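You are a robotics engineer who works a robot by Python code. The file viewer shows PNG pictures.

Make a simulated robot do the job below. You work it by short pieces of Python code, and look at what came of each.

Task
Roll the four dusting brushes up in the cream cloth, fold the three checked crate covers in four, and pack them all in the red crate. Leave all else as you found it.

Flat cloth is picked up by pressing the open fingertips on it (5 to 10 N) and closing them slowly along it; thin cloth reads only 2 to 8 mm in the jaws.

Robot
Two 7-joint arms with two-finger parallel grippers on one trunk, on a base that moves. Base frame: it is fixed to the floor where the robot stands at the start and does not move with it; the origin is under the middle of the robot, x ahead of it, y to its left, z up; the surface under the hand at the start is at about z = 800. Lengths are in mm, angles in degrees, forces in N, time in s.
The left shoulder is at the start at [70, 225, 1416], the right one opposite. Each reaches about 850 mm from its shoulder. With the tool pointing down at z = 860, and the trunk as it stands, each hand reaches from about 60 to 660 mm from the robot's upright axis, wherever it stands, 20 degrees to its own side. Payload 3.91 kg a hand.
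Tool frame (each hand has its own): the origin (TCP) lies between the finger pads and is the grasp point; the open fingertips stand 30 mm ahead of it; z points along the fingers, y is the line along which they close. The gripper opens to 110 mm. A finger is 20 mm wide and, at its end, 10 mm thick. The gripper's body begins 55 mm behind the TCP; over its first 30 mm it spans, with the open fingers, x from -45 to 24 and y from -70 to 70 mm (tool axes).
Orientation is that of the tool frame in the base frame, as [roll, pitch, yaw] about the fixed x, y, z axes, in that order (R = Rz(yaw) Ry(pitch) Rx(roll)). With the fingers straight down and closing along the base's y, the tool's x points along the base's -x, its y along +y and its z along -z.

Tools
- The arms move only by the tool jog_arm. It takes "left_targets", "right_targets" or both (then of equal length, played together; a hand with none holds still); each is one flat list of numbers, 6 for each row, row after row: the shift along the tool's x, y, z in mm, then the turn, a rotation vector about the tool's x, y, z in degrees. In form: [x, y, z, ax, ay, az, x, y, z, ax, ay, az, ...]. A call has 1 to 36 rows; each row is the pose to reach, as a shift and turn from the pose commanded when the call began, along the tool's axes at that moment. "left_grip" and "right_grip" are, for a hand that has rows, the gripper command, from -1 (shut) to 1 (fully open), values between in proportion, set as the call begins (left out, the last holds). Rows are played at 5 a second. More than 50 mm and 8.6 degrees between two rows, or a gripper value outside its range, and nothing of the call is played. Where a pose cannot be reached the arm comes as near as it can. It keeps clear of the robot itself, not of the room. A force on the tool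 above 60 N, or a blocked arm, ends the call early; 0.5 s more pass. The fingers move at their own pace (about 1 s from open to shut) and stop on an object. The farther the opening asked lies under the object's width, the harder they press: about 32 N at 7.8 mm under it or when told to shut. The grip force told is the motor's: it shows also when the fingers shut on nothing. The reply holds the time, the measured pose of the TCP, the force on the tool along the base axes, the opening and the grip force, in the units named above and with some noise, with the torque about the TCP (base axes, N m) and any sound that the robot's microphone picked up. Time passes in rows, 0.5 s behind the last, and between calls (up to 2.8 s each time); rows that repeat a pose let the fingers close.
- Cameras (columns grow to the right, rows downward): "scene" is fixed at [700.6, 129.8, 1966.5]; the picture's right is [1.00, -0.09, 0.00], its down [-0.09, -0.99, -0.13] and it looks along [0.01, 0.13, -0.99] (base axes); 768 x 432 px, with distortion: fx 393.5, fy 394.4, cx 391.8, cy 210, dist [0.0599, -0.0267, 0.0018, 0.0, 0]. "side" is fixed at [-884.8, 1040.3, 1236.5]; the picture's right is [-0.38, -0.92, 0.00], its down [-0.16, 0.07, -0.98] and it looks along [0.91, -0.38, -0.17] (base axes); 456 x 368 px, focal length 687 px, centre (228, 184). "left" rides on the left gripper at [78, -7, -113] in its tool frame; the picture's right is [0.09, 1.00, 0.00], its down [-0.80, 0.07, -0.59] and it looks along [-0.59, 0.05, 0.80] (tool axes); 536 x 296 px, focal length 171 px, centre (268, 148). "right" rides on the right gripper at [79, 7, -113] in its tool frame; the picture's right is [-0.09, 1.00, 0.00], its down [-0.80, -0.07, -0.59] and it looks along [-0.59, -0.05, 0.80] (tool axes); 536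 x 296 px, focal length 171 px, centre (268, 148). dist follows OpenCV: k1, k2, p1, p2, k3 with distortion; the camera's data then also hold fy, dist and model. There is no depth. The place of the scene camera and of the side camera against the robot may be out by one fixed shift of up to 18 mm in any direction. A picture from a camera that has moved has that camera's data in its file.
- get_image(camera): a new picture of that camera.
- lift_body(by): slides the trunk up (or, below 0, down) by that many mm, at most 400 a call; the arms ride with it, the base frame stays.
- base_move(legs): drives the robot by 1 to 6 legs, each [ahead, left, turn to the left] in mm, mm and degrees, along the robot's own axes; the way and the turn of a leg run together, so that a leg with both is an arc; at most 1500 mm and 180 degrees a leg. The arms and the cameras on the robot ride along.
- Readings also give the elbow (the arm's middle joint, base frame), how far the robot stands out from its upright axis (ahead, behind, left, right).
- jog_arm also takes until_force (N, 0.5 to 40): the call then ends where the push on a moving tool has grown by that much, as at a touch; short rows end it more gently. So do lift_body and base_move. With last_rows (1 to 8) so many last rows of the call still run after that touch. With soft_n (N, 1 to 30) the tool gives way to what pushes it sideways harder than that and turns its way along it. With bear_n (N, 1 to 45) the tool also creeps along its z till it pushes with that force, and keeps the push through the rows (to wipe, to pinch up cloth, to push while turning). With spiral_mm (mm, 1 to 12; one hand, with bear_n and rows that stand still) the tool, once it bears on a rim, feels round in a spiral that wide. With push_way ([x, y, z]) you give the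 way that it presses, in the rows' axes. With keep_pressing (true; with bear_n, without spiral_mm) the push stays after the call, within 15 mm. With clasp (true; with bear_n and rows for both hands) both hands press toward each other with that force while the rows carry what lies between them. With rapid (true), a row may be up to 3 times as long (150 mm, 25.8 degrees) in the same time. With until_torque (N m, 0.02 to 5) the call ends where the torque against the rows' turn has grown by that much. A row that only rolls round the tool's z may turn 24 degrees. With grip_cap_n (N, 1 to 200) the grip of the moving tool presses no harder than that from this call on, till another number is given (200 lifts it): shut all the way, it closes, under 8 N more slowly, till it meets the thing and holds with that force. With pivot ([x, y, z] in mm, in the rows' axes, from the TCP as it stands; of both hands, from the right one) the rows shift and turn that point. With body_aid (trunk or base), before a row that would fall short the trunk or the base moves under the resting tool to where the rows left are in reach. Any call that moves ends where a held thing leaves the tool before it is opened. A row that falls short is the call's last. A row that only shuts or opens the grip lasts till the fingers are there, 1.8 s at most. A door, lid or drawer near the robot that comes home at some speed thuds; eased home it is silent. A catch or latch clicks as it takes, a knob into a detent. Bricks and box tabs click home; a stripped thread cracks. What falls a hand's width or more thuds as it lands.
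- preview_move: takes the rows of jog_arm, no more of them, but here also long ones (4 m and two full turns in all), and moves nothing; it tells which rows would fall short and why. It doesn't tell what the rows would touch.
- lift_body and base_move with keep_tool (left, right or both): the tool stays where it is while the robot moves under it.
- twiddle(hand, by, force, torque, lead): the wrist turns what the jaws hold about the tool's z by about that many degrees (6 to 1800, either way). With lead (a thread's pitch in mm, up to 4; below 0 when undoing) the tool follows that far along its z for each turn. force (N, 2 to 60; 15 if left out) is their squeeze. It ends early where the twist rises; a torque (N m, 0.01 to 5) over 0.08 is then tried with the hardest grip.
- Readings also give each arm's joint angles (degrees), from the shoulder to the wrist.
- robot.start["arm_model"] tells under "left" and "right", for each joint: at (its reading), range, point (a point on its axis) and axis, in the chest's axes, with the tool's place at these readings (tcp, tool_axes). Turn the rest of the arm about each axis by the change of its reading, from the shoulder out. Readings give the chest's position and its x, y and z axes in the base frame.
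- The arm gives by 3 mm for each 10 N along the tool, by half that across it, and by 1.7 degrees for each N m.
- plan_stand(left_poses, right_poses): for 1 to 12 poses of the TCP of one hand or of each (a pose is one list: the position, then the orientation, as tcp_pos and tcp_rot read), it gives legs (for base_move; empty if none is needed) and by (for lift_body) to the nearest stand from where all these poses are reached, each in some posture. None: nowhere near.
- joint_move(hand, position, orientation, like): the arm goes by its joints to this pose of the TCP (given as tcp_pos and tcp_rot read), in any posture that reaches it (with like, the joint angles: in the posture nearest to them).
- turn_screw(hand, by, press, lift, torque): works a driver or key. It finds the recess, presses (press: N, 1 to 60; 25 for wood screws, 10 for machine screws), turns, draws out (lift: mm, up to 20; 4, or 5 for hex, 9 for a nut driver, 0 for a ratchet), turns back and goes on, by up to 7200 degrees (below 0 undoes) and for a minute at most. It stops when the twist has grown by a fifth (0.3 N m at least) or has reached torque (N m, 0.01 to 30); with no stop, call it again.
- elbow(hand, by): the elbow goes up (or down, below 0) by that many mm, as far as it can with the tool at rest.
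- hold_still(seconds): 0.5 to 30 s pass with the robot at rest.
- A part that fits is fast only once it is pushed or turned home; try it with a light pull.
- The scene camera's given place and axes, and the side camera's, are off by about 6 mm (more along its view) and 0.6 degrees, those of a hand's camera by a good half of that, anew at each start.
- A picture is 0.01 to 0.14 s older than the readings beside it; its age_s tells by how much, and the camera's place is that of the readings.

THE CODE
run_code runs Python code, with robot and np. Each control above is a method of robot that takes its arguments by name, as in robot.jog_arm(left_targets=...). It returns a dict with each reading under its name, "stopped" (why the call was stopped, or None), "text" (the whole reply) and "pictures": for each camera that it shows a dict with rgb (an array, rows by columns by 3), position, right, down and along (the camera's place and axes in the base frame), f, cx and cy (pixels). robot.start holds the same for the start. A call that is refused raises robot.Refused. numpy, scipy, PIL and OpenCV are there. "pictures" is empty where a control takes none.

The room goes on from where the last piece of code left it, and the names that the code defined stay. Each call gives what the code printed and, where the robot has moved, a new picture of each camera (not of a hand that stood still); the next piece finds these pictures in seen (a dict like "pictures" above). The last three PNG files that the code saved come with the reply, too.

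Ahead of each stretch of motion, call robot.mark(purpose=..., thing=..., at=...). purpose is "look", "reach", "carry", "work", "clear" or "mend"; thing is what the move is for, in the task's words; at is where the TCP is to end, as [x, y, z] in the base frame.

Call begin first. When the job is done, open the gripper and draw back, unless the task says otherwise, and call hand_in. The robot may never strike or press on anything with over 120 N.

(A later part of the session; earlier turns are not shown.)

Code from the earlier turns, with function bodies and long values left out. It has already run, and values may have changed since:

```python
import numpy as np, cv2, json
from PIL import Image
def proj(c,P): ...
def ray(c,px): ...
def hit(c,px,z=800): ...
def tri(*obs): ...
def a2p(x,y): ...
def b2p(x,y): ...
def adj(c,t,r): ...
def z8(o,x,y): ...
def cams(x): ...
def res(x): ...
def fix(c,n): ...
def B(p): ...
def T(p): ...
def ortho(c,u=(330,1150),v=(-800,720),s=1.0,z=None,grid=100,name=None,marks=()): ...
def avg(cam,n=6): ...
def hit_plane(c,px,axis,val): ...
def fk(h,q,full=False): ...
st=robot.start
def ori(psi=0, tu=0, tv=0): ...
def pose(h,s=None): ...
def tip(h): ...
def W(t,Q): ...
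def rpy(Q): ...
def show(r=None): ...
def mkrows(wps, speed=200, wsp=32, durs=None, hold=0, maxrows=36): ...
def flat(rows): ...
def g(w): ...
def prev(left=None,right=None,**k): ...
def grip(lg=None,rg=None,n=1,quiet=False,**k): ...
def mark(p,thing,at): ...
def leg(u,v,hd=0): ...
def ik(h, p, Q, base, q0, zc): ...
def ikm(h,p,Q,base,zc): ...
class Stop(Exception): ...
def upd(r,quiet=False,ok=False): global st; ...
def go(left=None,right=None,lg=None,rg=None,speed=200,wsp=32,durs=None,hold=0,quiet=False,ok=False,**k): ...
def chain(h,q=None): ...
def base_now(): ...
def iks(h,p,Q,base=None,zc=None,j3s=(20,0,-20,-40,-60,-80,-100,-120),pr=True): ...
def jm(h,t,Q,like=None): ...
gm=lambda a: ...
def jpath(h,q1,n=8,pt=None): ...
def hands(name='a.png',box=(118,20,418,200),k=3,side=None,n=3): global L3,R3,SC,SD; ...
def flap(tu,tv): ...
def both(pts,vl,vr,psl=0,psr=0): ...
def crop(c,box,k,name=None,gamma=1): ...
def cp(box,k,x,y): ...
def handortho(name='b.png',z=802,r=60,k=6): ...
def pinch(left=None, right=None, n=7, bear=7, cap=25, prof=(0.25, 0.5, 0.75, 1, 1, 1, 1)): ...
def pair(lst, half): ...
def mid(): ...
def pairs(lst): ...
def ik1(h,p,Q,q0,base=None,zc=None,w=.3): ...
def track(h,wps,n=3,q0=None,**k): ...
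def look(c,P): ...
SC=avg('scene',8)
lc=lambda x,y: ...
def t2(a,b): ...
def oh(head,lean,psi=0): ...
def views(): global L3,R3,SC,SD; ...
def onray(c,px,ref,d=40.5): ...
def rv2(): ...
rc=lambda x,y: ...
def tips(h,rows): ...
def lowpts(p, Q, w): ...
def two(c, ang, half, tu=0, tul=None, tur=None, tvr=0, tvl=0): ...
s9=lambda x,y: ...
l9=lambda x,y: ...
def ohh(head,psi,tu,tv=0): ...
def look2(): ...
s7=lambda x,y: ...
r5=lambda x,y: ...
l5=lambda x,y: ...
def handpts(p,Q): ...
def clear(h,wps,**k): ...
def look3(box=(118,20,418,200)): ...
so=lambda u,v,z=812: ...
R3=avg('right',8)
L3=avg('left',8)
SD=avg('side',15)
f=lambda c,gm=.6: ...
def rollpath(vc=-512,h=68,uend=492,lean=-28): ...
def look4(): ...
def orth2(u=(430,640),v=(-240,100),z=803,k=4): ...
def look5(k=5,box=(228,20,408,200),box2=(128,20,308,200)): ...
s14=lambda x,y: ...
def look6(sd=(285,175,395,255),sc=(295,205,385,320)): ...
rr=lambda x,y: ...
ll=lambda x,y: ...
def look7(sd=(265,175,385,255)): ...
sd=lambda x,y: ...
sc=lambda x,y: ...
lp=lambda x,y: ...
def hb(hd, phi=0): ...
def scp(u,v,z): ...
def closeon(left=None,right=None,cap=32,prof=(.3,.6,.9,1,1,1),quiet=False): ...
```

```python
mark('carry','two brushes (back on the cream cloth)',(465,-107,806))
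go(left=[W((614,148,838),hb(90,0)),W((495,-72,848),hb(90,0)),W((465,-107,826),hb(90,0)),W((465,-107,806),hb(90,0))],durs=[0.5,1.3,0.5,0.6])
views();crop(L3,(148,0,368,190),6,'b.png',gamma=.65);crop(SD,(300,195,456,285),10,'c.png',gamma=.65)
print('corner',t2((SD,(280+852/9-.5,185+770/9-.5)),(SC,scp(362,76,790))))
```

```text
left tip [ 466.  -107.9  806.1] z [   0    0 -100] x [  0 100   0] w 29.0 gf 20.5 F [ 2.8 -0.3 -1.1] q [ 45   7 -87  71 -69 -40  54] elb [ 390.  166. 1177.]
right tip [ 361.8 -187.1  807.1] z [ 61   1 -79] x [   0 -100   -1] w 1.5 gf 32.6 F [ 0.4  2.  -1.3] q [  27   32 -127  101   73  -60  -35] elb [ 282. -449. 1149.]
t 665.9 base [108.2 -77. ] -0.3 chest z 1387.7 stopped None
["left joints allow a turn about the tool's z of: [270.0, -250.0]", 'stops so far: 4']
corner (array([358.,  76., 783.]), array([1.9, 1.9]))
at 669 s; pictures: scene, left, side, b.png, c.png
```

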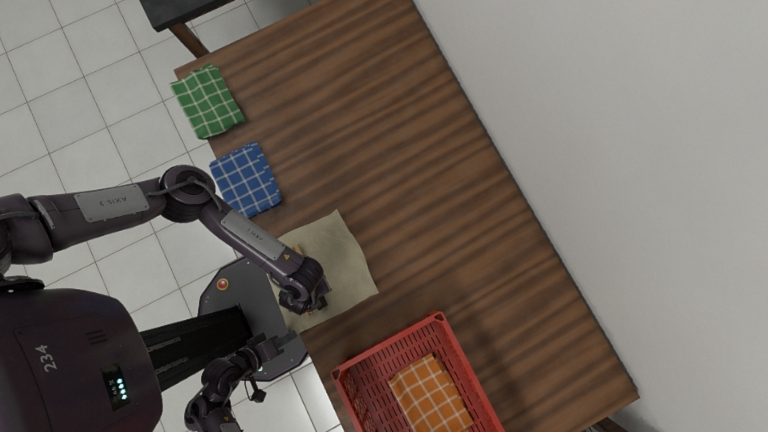

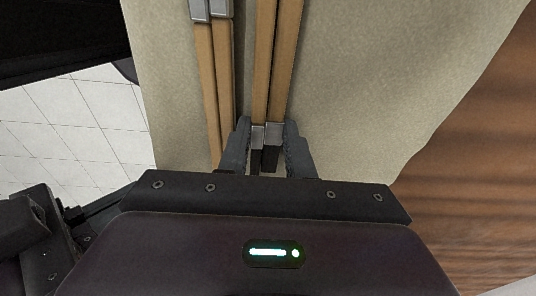

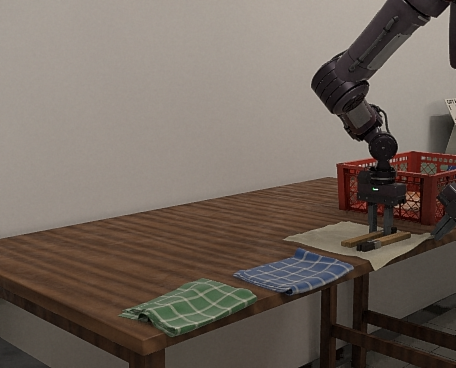

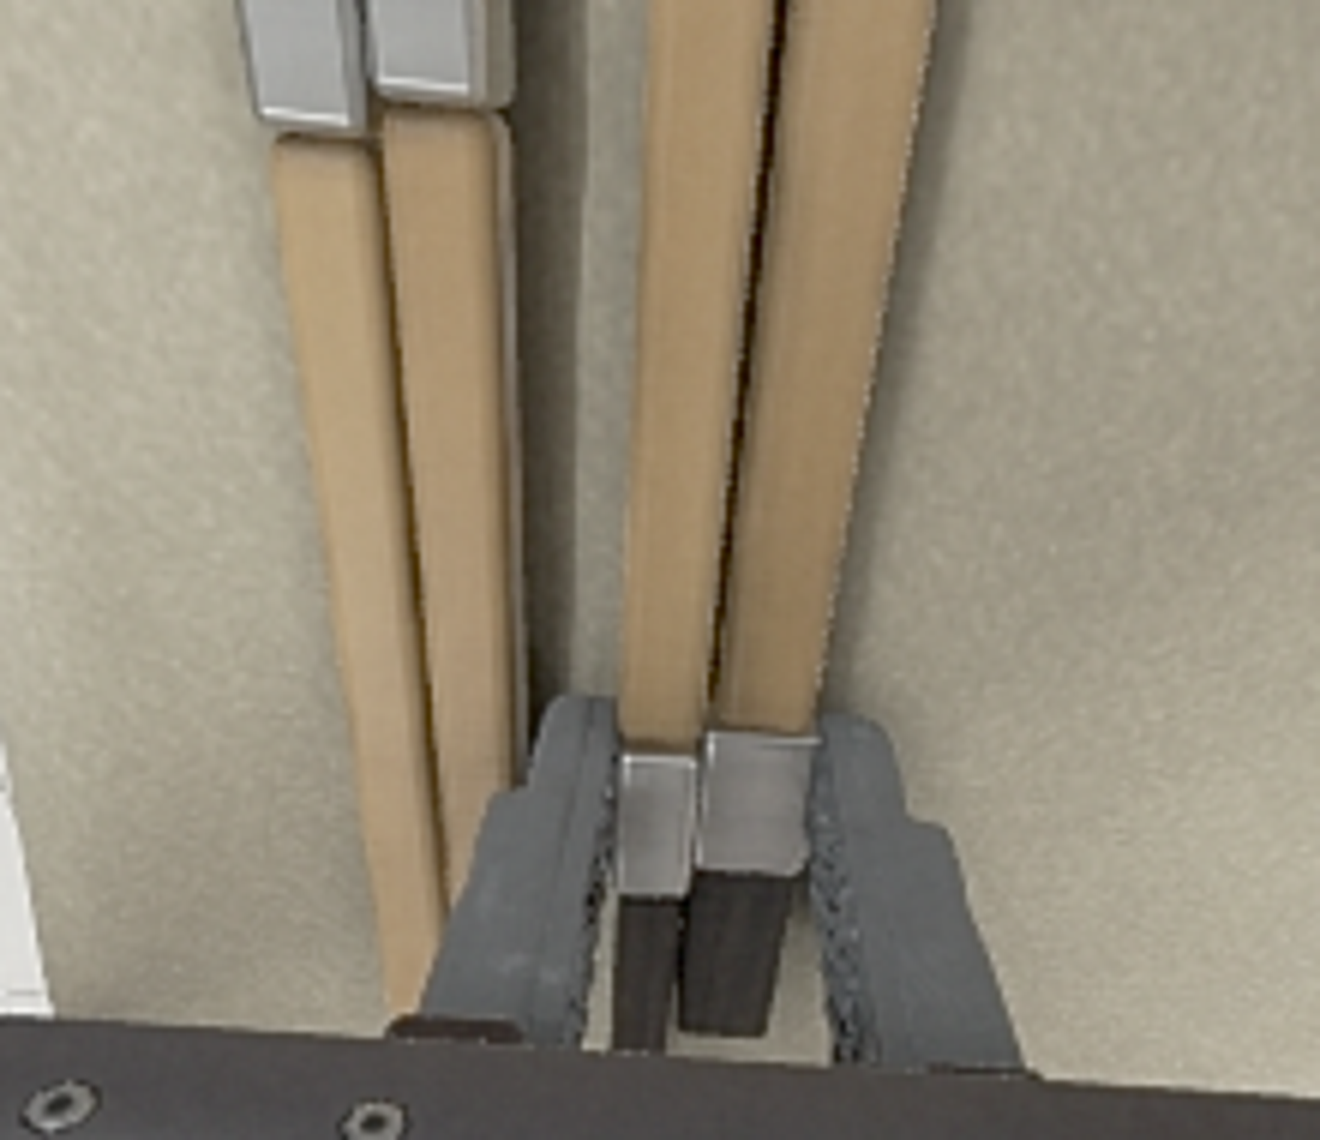

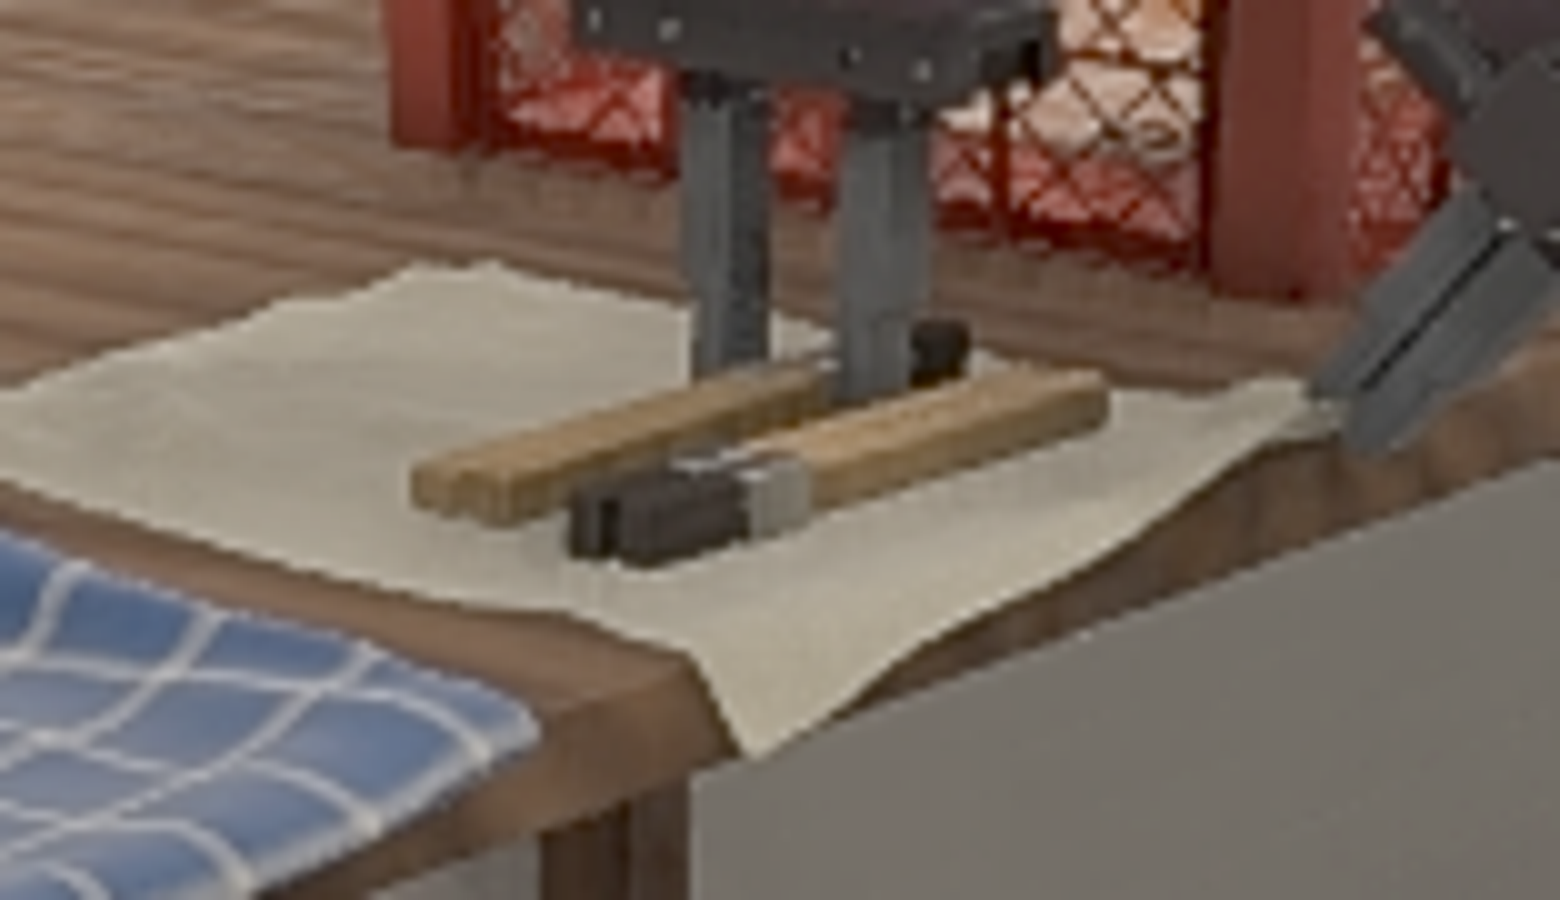

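```python
mark('reach','cream cloth (near left corner)',(366,60,792))
go(left=[W((465,-107,807),hb(90,0)),W((465,-105,846),hb(90,0))],lg=36,durs=[0.4,0.4],quiet=True)
go(left=[W((420,-20,875),ori(-90,18,0)),W((355,58,840),ori(-90,45,0)),W((350,60,800),ori(-90,55,0)),W((366,60,791),ori(-90,55,0))],lg=46,durs=[0.8,1.0,0.6,0.5])
views();crop(L3,(188,40,368,190),7,'b.png',gamma=.65);crop(SD,(330,205,440,295),14,'c.png',gamma=.65);ortho(SC,(330,690),(-230,130),3,z=812,grid=20,name='a.png')
```

```text
left tip [365.4  59.7 791.4] z [ 82   0 -58] x [  0 100   0] w 46.2 gf 0.1 F [ 2.6 -3.2 -1.5] q [  43    5 -147   86  -71 -102  129] elb [ 367.  165. 1156.]
right tip [ 361.8 -186.9  807.1] z [ 61   1 -79] x [   0 -100   -1] w 1.5 gf 32.6 F [ 1.1  1.9 -1.4] q [  27   32 -127  101   72  -60  -34] elb [ 283. -450. 1149.]
t 673.7 base [108.2 -77. ] -0.3 chest z 1387.8 stopped None
["left joints allow a turn about the tool's z of: [80.0, -40.0]", 'stops so far: 4']
at 674 s; pictures: scene, left, side, b.png, c.png, a.png
```

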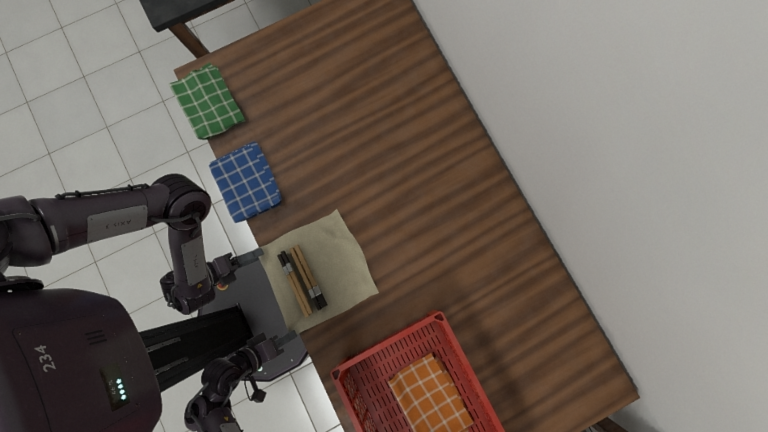

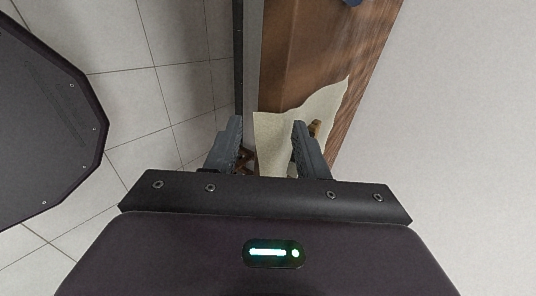

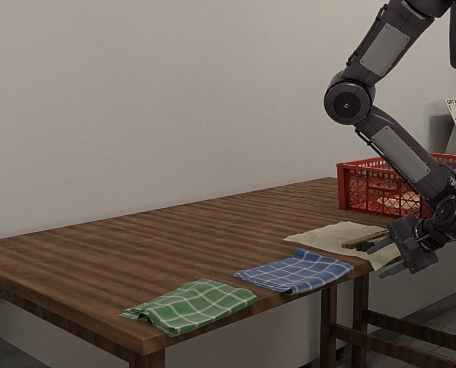

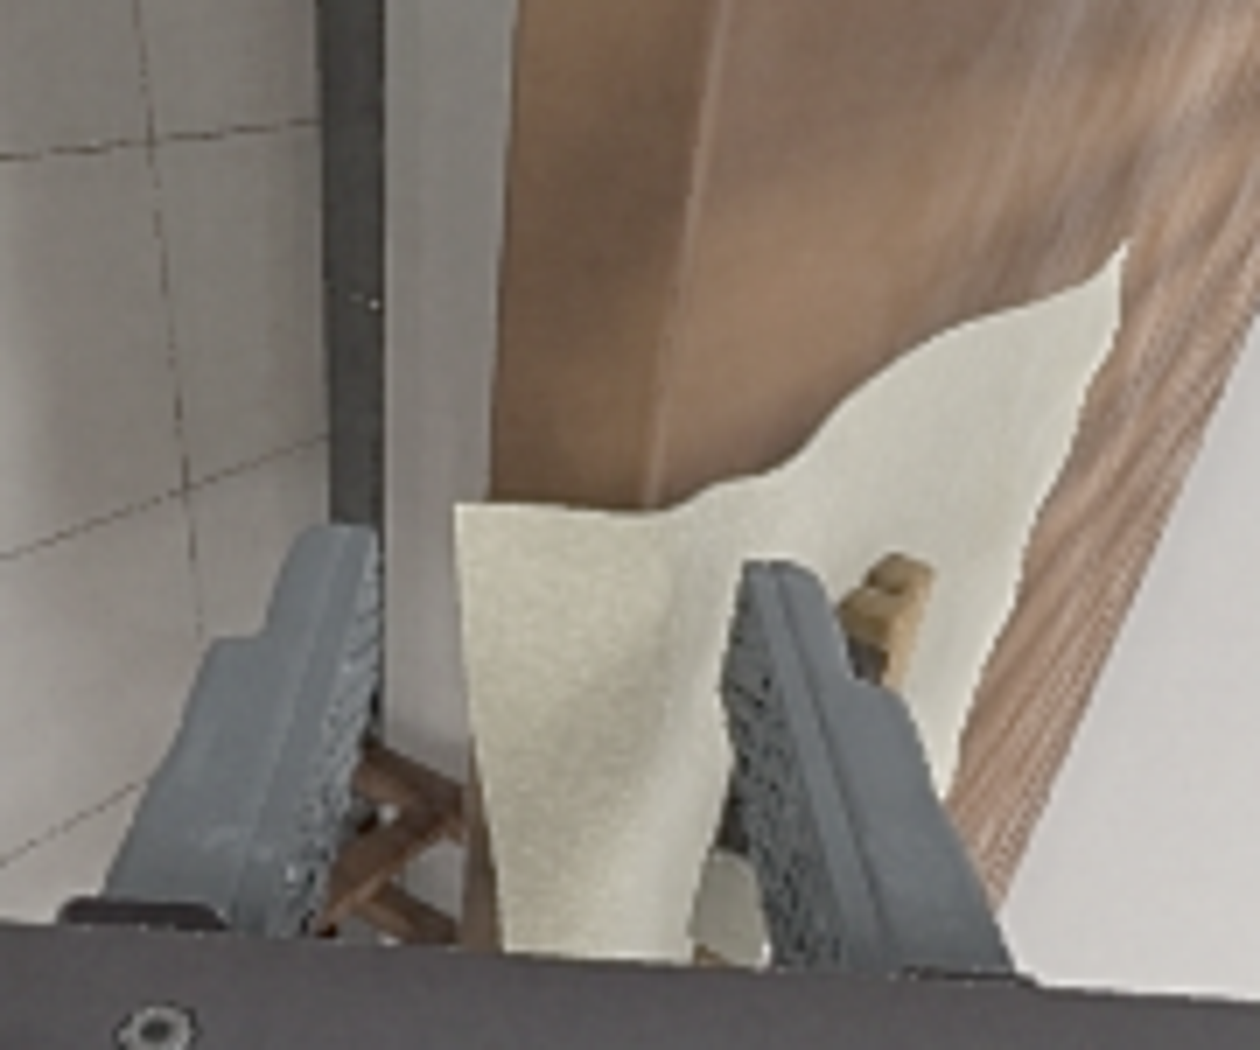

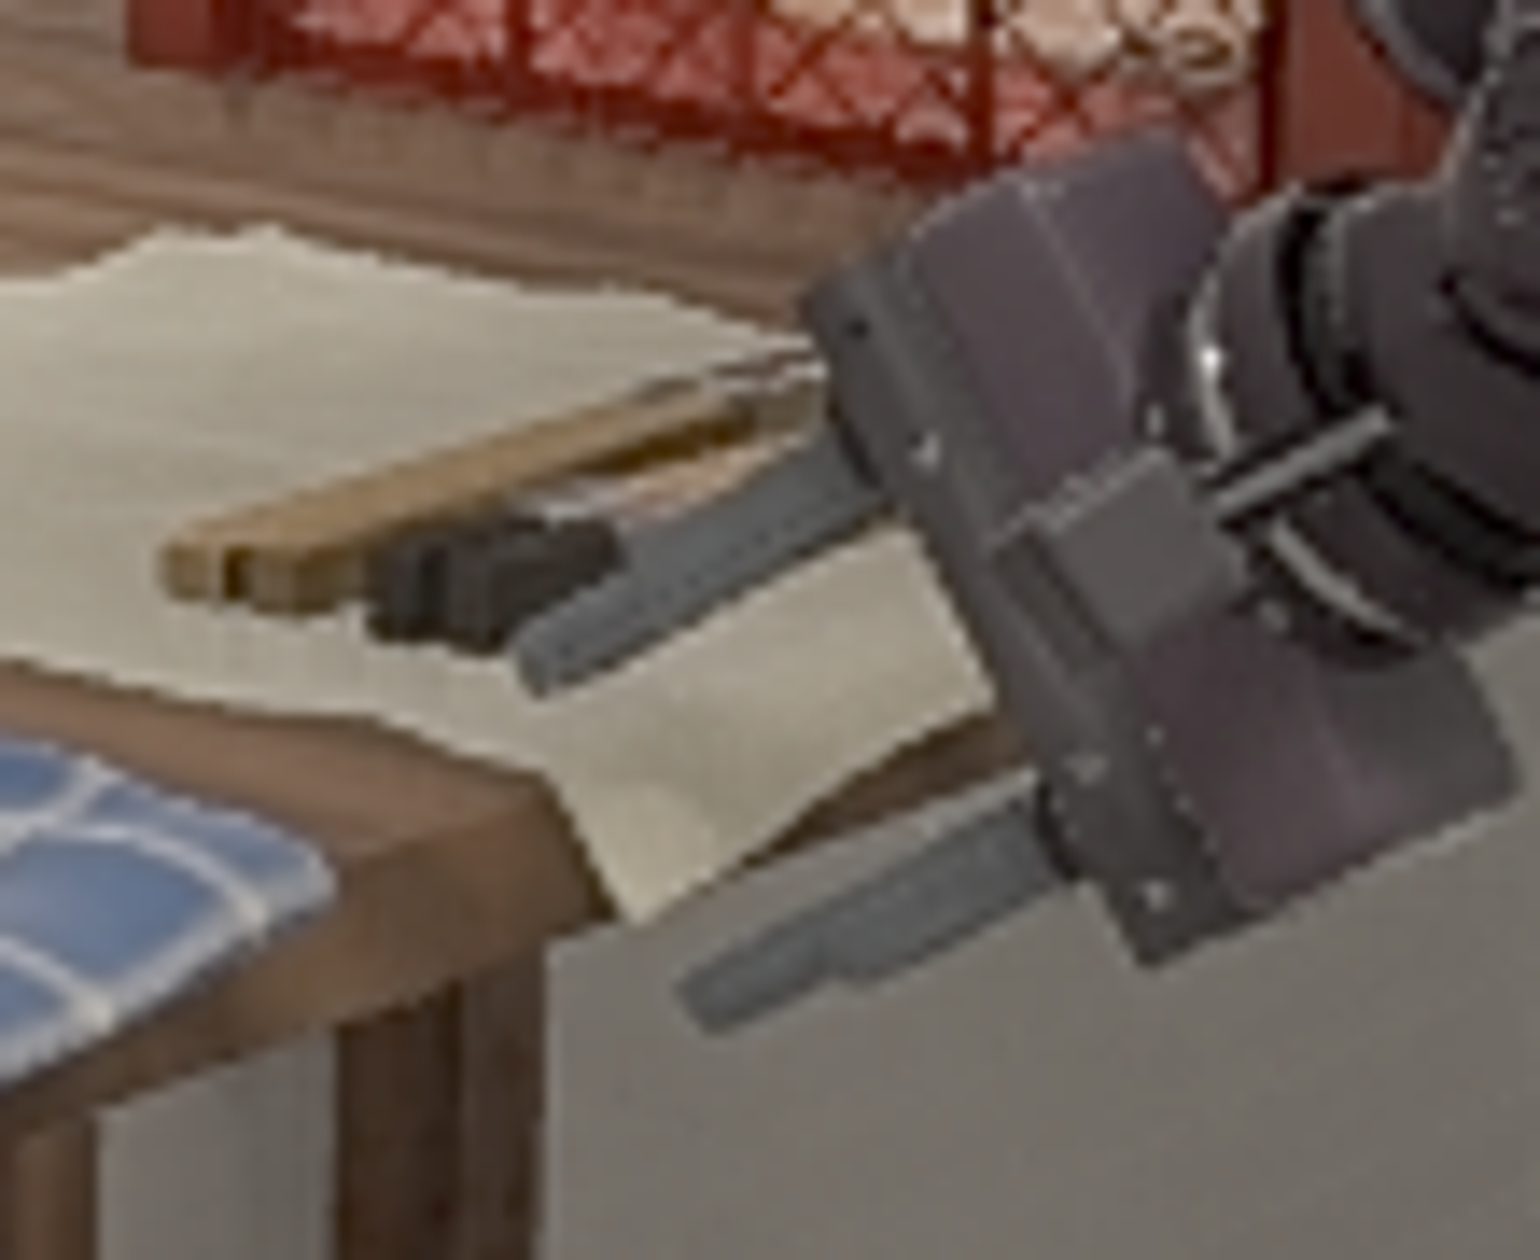

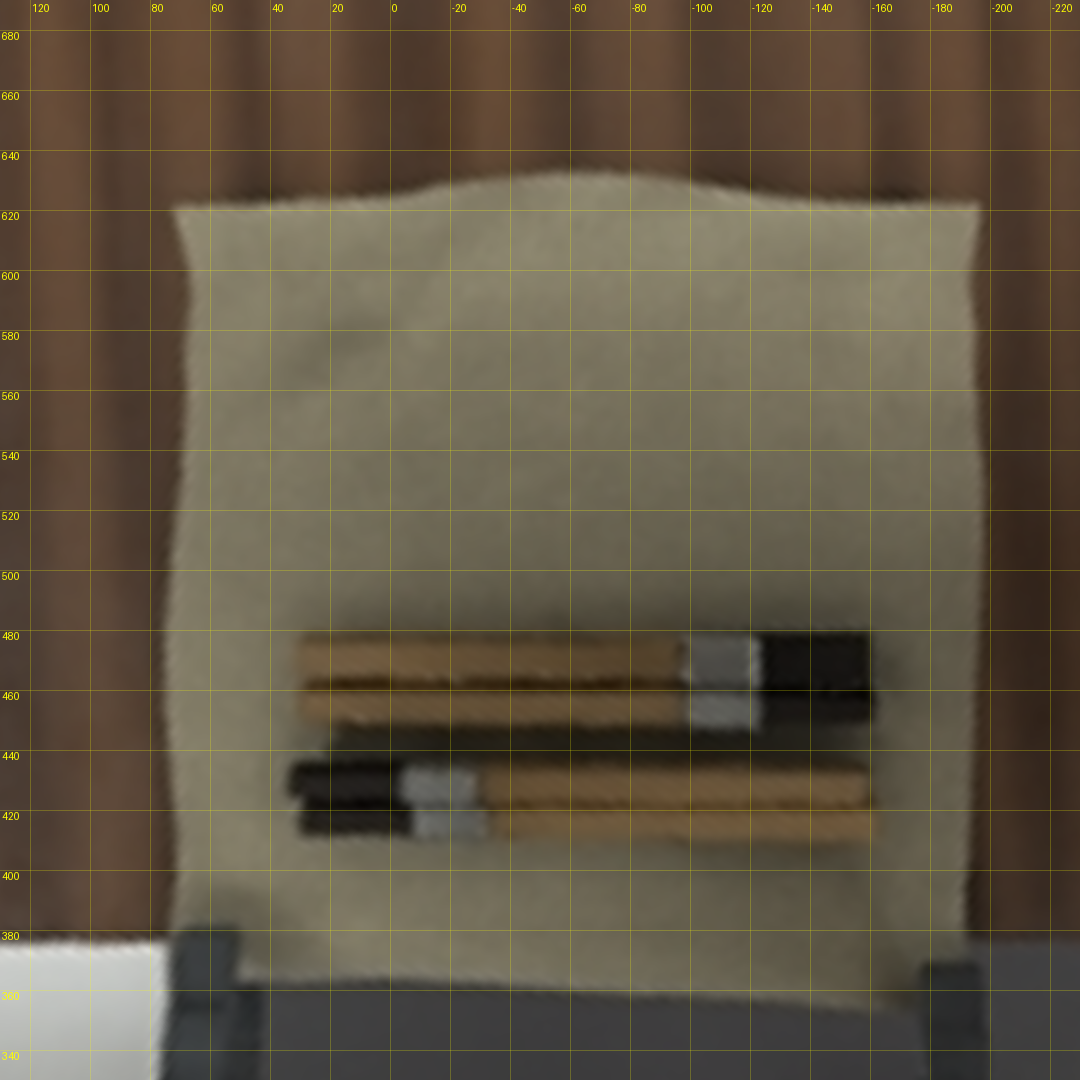

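```python
l7=lambda x,y:(188+x/7-.5,40+y/7-.5)
print('corner',t2((L3,l7(455,503)),(SD,(330+640/14-.5,205+922/14-.5))))
print('table top edge',np.round(T(hit(L3,l7(650,490),800.7)),1),np.round(T(hit(L3,l7(715,20),800.7)),1))
print('hem at v60',np.round(hit_plane(L3,l7(463,600),1,60),1))
print('pad tip',np.round(hit_plane(L3,l7(375,527),1,70),1), tip('left')+pose('left')[1][:,1]*23,tip('left')-pose('left')[1][:,1]*23)
```

```text
corner (array([354.,  74., 782.]), array([0.5, 0.5]))
table top edge [369.5  77.4 800.7] [369.2 128.1 800.7]
hem at v60 [355.7  60.  782.5]
pad tip [348.4  70.  773.6] [378.6  59.8 810.3] [352.2  59.6 772.6]
at 674 s; pictures: none, as the robot has not moved
```

```python
go(left=[W((380.5,61,791),ori(-90,55,0)),W((380,61,803),ori(-90,55,0)),W((378,61,818),ori(-90,55,0))],durs=[0.5,0.4,0.5],quiet=True)
views();crop(L3,(188,40,368,190),7,'b.png',gamma=.65);crop(SD,(330,205,440,295),14,'c.png',gamma=.65);show()
```

```text
left tip [378.8  61.4 817.6] z [ 82   1 -57] x [  0 100   1] w 46.2 gf 0.0 F [ 2.2 -4.2 -1.8] q [  45   11 -142   93  -74 -105  125] elb [ 376.  190. 1168.]
right tip [ 361.8 -186.6  807.2] z [ 61   1 -79] x [   0 -100   -1] w 1.5 gf 32.2 F [ 1.   1.9 -1.4] q [  27   32 -127  100   72  -60  -34] elb [ 283. -450. 1150.]
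t 675.4 base [108.2 -77. ] -0.3 chest z 1388.3 stopped None
["left joints allow a turn about the tool's z of: [70.0, -50.0]", 'stops so far: 4']
at 675 s; pictures: scene, left, side, b.png, c.png
```

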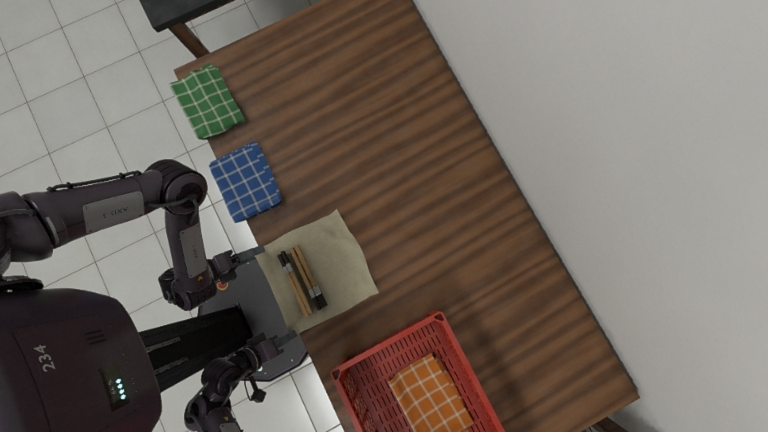

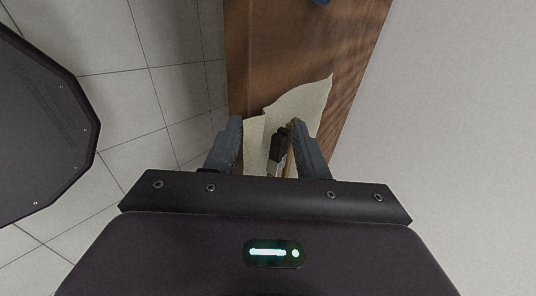

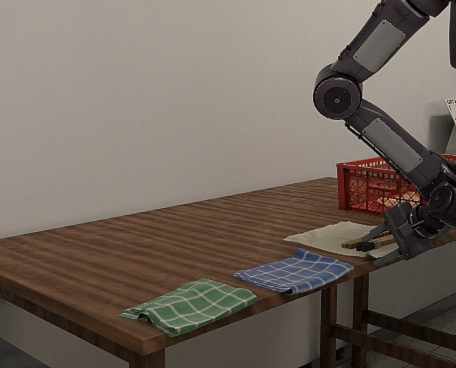

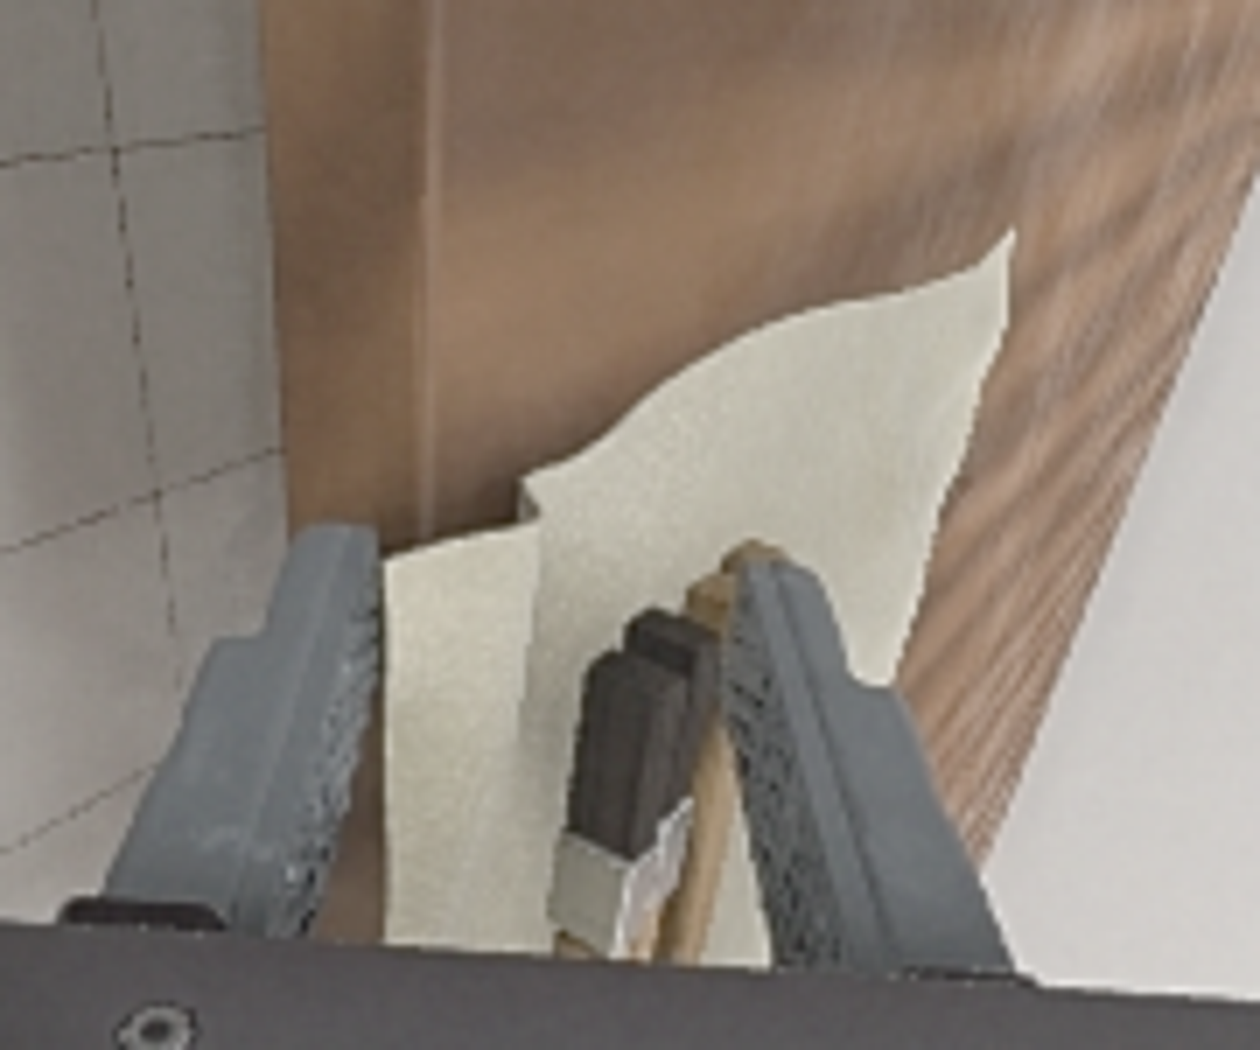

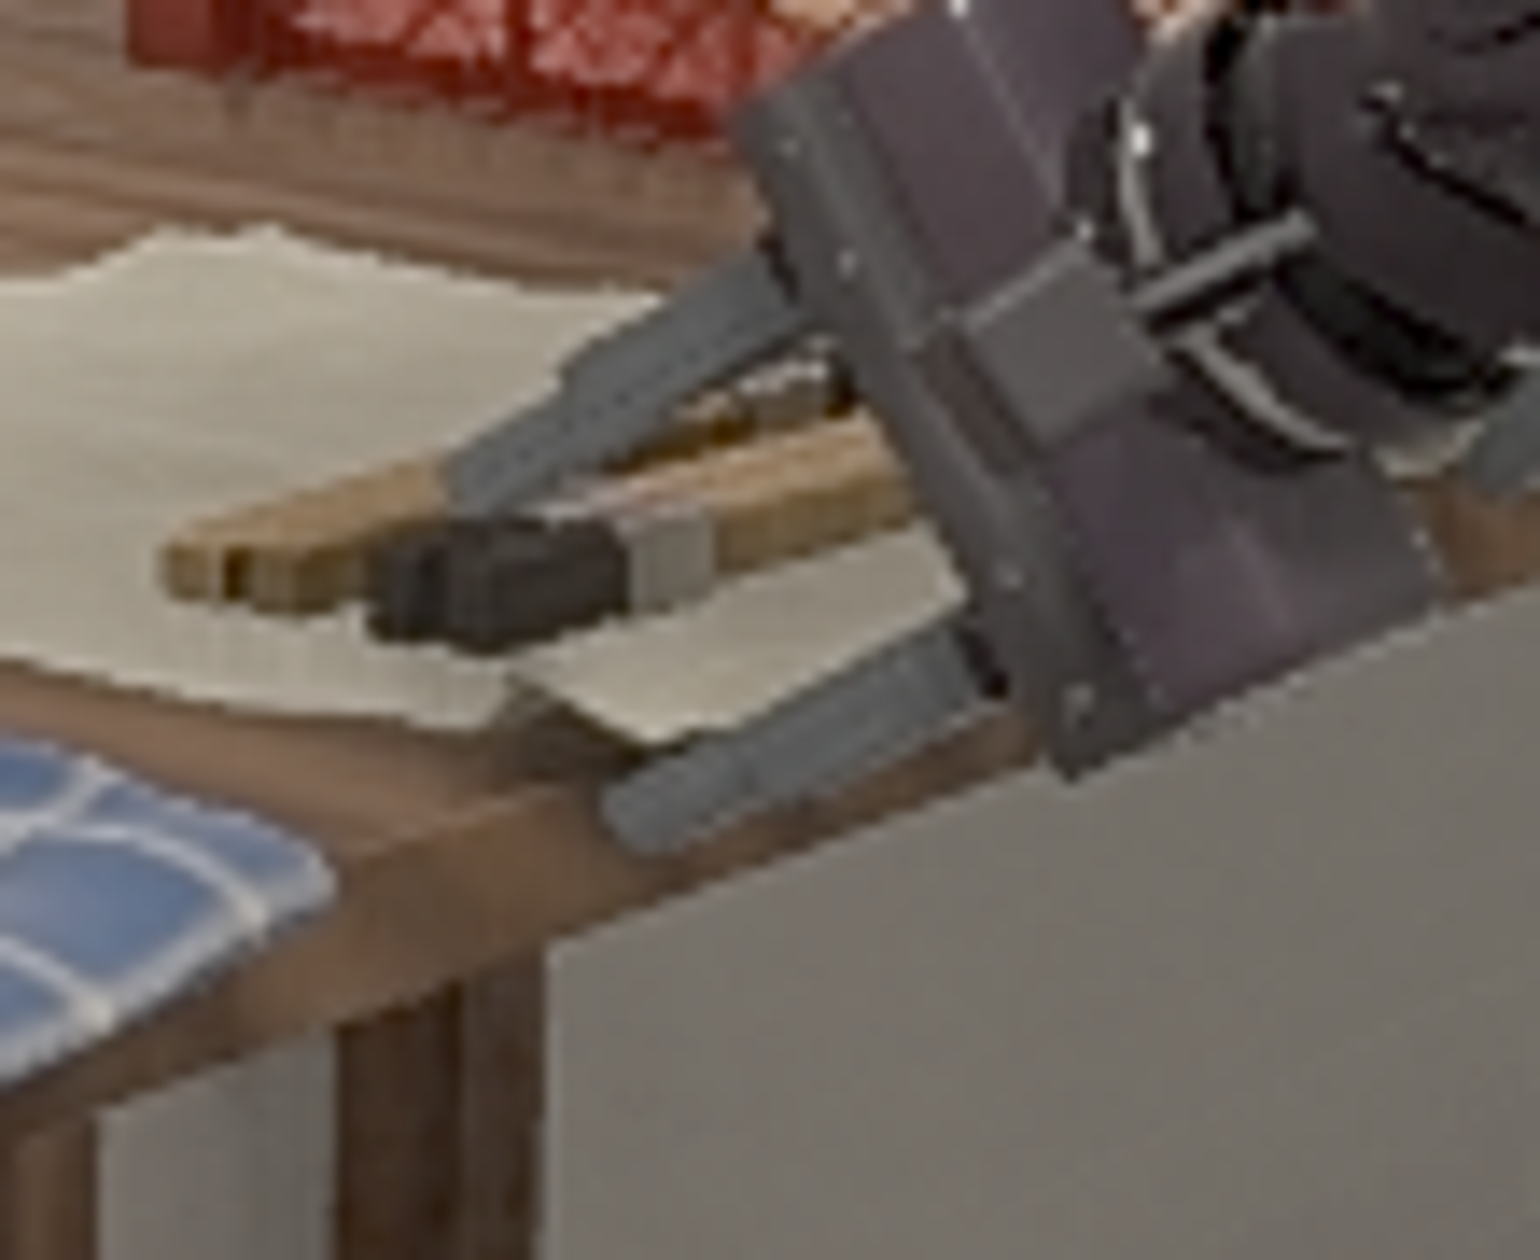

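```python
closeon(left=(-5,0,-8))
views();crop(L3,(188,40,368,190),7,'b.png',gamma=.65)
```

```text
left tip [373.8  60.8 810. ] z [ 82   1 -57] x [  0 100   1] w 1.8 gf 31.8 F [ 3.1 -2.5  1.2] q [  46    9 -144   92  -68 -103  123] elb [ 378.  182. 1167.]
right tip [ 361.8 -186.8  807.2] z [ 61   1 -79] x [   0 -100   -1] w 1.5 gf 32.5 F [ 1.   1.7 -1.3] q [  27   32 -127  101   72  -60  -34] elb [ 283. -450. 1149.]
t 676.7 base [108.2 -77. ] -0.3 chest z 1387.8 stopped None
["left joints allow a turn about the tool's z of: [70.0, -50.0]", 'stops so far: 4']
at 677 s; pictures: scene, left, side, b.png
```

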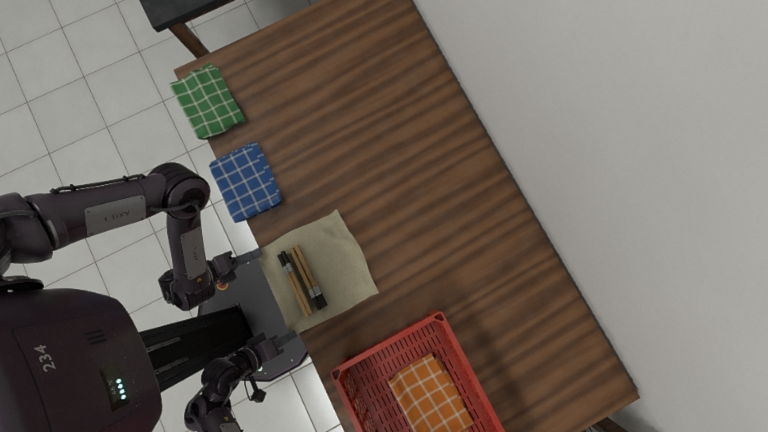

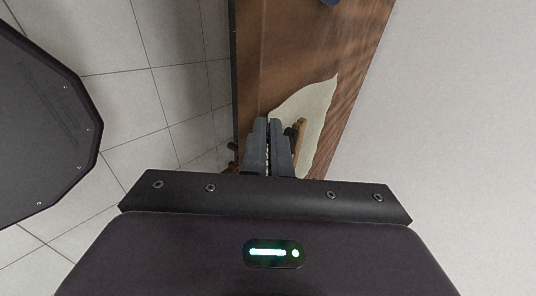

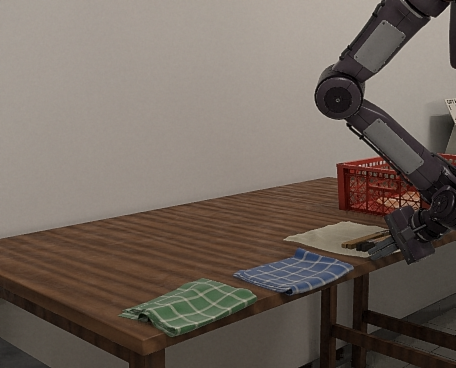

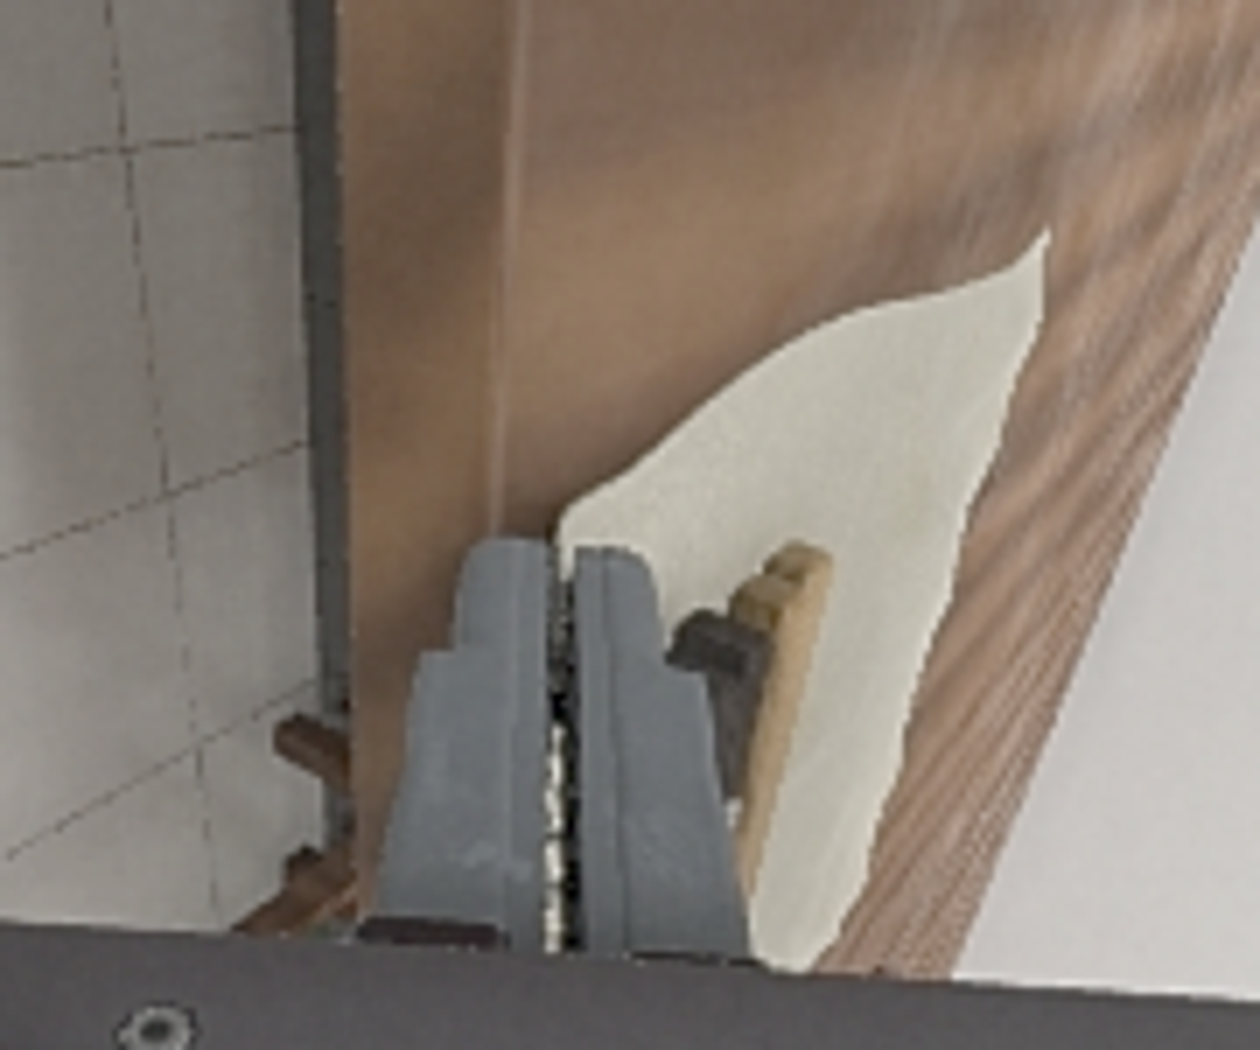

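```python
mark('work','cream cloth (first turn over the brushes)',(484,61,842))
L=[W((388,61,834),ori(-90,42,0)),W((422,61,846),ori(-90,26,0)),W((452,61,845),ori(-90,12,0)),W((478,61,842),ori(-90,2,0))]
R=[W((380,-185,838),ori(90,32,0)),W((422,-185,854),ori(90,22,0)),W((458,-185,850),ori(90,11,0)),W((486,-185,844),ori(90,2,0))]
go(left=L,right=R,durs=[0.7,0.7,0.7,0.8])
def look8(sd=(300,185,440,275),sc=(262,225,372,335)):
    views();crop(SD,sd,12,'a.png',gamma=.65);crop(SC,sc,10,'c.png',gamma=.75)
    I=Image.new('RGB',(1800,900))
    I.paste(f(L3,.7).crop((168,40,318,190)).resize((900,900),Image.BICUBIC),(0,0))
    I.paste(f(R3,.7).crop((218,40,368,190)).resize((900,900),Image.BICUBIC),(900,0));I.save('b.png')
look8()
```

```text
Traceback (most recent call last):
  File "code242", line 4, in <module>
    go(left=L,right=R,durs=[0.7,0.7,0.7,0.8])
    ~~^^^^^^^^^^^^^^^^^^^^^^^^^^^^^^^^^^^^^^^
  File "code13", line 12, in go
    if 'every row is in reach' not in pv['text']: raise Stop('preview: '+pv['text'])
                                                  ^^^^^^^^^^^^^^^^^^^^^^^^^^^^^^^^^^
Stop: preview: left hand would fall short: row 4, 5, 6, 7, 8, 9, 10, 11, 12, 13, 14, 15 (row 4: joint 3, 5 at its end (1 is at the shoulder); short by 9.0 mm and 4.0 degrees; another posture of the arm reaches the last pose; with body_aid the robot looks for a place from which the rows are in reach)
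at 677 s; pictures: scene, side
```

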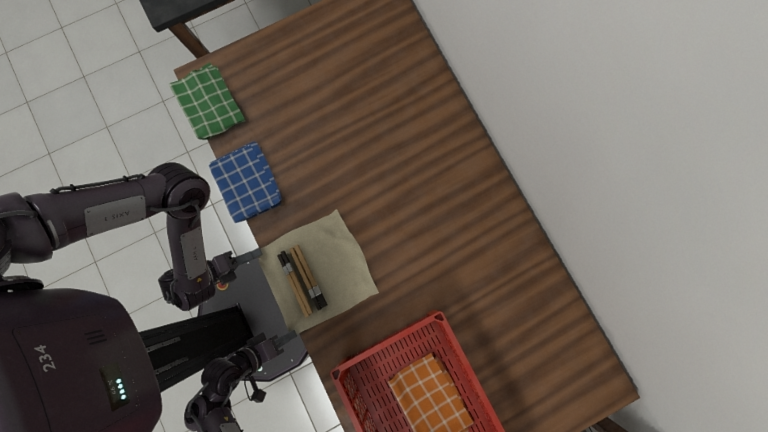

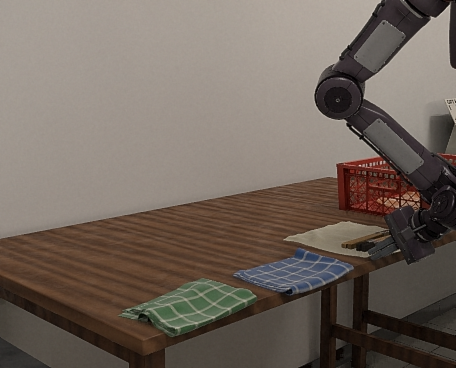

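```python
am=robot.start['arm_model']
print([ (j['range']) for j in am['left']['joints']] if 'joints' in am['left'] else am['left'])
def tp(L=None,R=None,**k):
    rows=mkrows({h:w for h,w in (('left',L),('right',R)) if w},**k)
    t=robot.preview_move(**flat(rows))['text'];return len(next(iter(rows.values()))),t[:170]
for leans in ((50,40,28,14),(53,48,40,28),(45,35,25,15),(55,55,50,40)):
    L=[W(p,ori(-90,l,0)) for p,l in zip(((388,61,834),(422,61,846),(452,61,845),(478,61,842)),leans)]
    print(leans,tp(L,durs=[0.7,0.7,0.7,0.8]))
for tv in (-6,-12):
    L=[W(p,ori(-90,l,tv)) for p,l in zip(((388,61,834),(422,61,846),(452,61,845),(478,61,842)),(42,26,12,2))]
    print(tv,tp(L,durs=[0.7,0.7,0.7,0.8]))
L=[W(p,ori(-90,l,0)) for p,l in zip(((388,61,834),(422,61,846),(452,61,845),(478,61,842)),(42,26,12,2))]
print('slow',tp(L,durs=[1.4,1.4,1.2,1.0]))
```

```text
{'at': [-13.42, 110.11, -38.55, 80.62, -39.51, 26.82, 88.61], 'range': [[-66.0, 170.0], [-23.0, 147.0], [-147.0, 147.0], [2.0, 144.0], [-84.0, 84.0], [-115.0, 115.0], [-172.0, 172.0]], 'point': [[65.8, 150.9, 0.8], [65.8, 220.9, 1.0], [72.9, 305.4, 31.4], [102.0, 506.7, 87.3], [281.5, 628.9, -98.4], [281.1, 663.0, -165.2], [281.4, 663.3, -220.2]], 'axis': [[0.0, -1.0, -0.0029], [0.9734, 0.0007, -0.2293], [-0.0788, -0.9381, -0.3373], [-0.775, 0.2705, -0.5712], [0.0245, -0.8903, -0.4548], [-0.9997, -0.0245, -0.0059], [-0.0058, -0.0042, 1.0]], 'slides': [False, False, False, False, False, False, False], 'tcp': [282.2, 663.8, -355.2], 'tool_axes': [[-1.0, -0.0001, -0.0058], [-0.0002, 1.0, 0.0042], [0.0058, 0.0042, -1.0]]}
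(50, 40, 28, 14) (15, 'left hand would fall short: row 6, 7, 8, 9, 10, 11, 12, 13, 14, 15 (row 6: joint 3 at its end (1 is at the shoulder); short by 9.0 mm and 2.0 degrees; another posture of ')
(53, 48, 40, 28) (15, 'left hand would fall short: row 8, 9, 10, 11, 12, 13, 14, 15 (row 8: joint 3, 5 at its end (1 is at the shoulder); short by 9.0 mm and 2.0 degrees; another posture of the')
(45, 35, 25, 15) (15, 'left hand would fall short: row 5, 6, 7, 8, 9, 10, 11, 12, 13, 14, 15 (row 5: joint 3, 5 at its end (1 is at the shoulder); short by 11.0 mm and 3.0 degrees; another post')
(55, 55, 50, 40) (15, 'left hand would fall short: row 10, 11, 12, 13, 14, 15 (row 10: joint 3, 5 at its end (1 is at the shoulder); short by 5.0 mm and 1.0 degrees; another posture of the arm ')
-6 (15, 'left hand would fall short: row 3, 4, 5, 6, 7, 8, 9, 10, 11, 12, 13, 14, 15 (row 3: joint 3, 5 at its end (1 is at the shoulder); short by 12.0 mm and 6.0 degrees; anothe')
-12 (15, 'left hand would fall short: row 2, 3, 4, 5, 6, 7, 8, 9, 10, 11, 12, 13, 14, 15 (row 2: joint 3, 5 at its end (1 is at the shoulder); short by 8.0 mm and 5.0 degrees; anot')
slow (25, 'left hand would fall short: row 7, 8, 9, 10, 11, 12, 13, 14, 15, 16, 17, 18, 19, 20, 21, 22, 23 (row 7: joint 3, 5 at its end (1 is at the shoulder); short by 5.0 mm and ')
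at 677 s; pictures: scene, side
```

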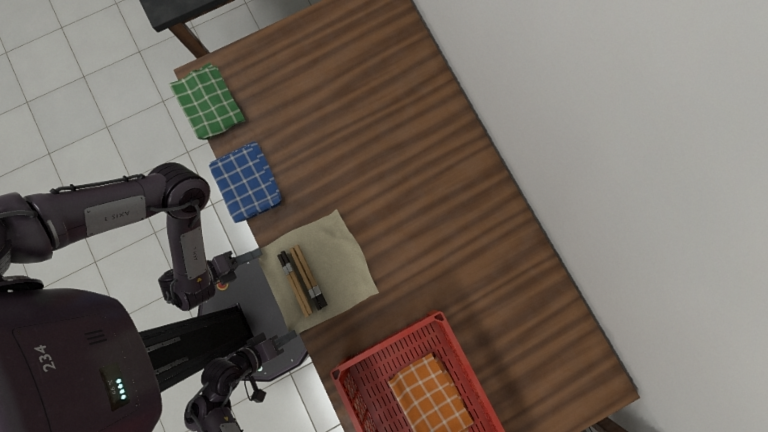

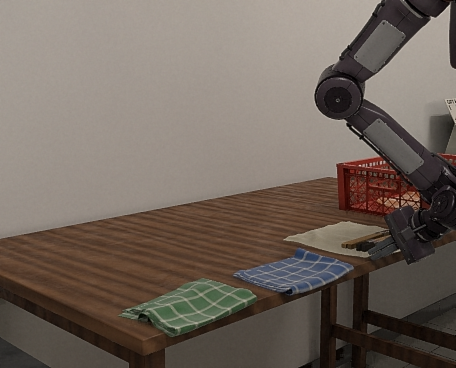

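```python
import inspect
show()
views()
crop(SD,(300,185,440,275),6,'sd.png',1.0)
crop(SC,(262,225,372,335),7,'sc.png',1.0)
```

```text
left tip [373.8  60.8 810. ] z [ 82   1 -57] x [  0 100   1] w 1.8 gf 31.8 F [ 3.1 -2.5  1.2] q [  46    9 -144   92  -68 -103  123] elb [ 378.  182. 1167.]
right tip [ 361.8 -186.8  807.2] z [ 61   1 -79] x [   0 -100   -1] w 1.5 gf 32.5 F [ 1.   1.7 -1.3] q [  27   32 -127  101   72  -60  -34] elb [ 283. -450. 1149.]
t 676.7 base [108.2 -77. ] -0.3 chest z 1387.8 stopped None
["left joints allow a turn about the tool's z of: [70.0, -50.0]", 'stops so far: 4']
at 677 s; pictures: sd.png, sc.png
```

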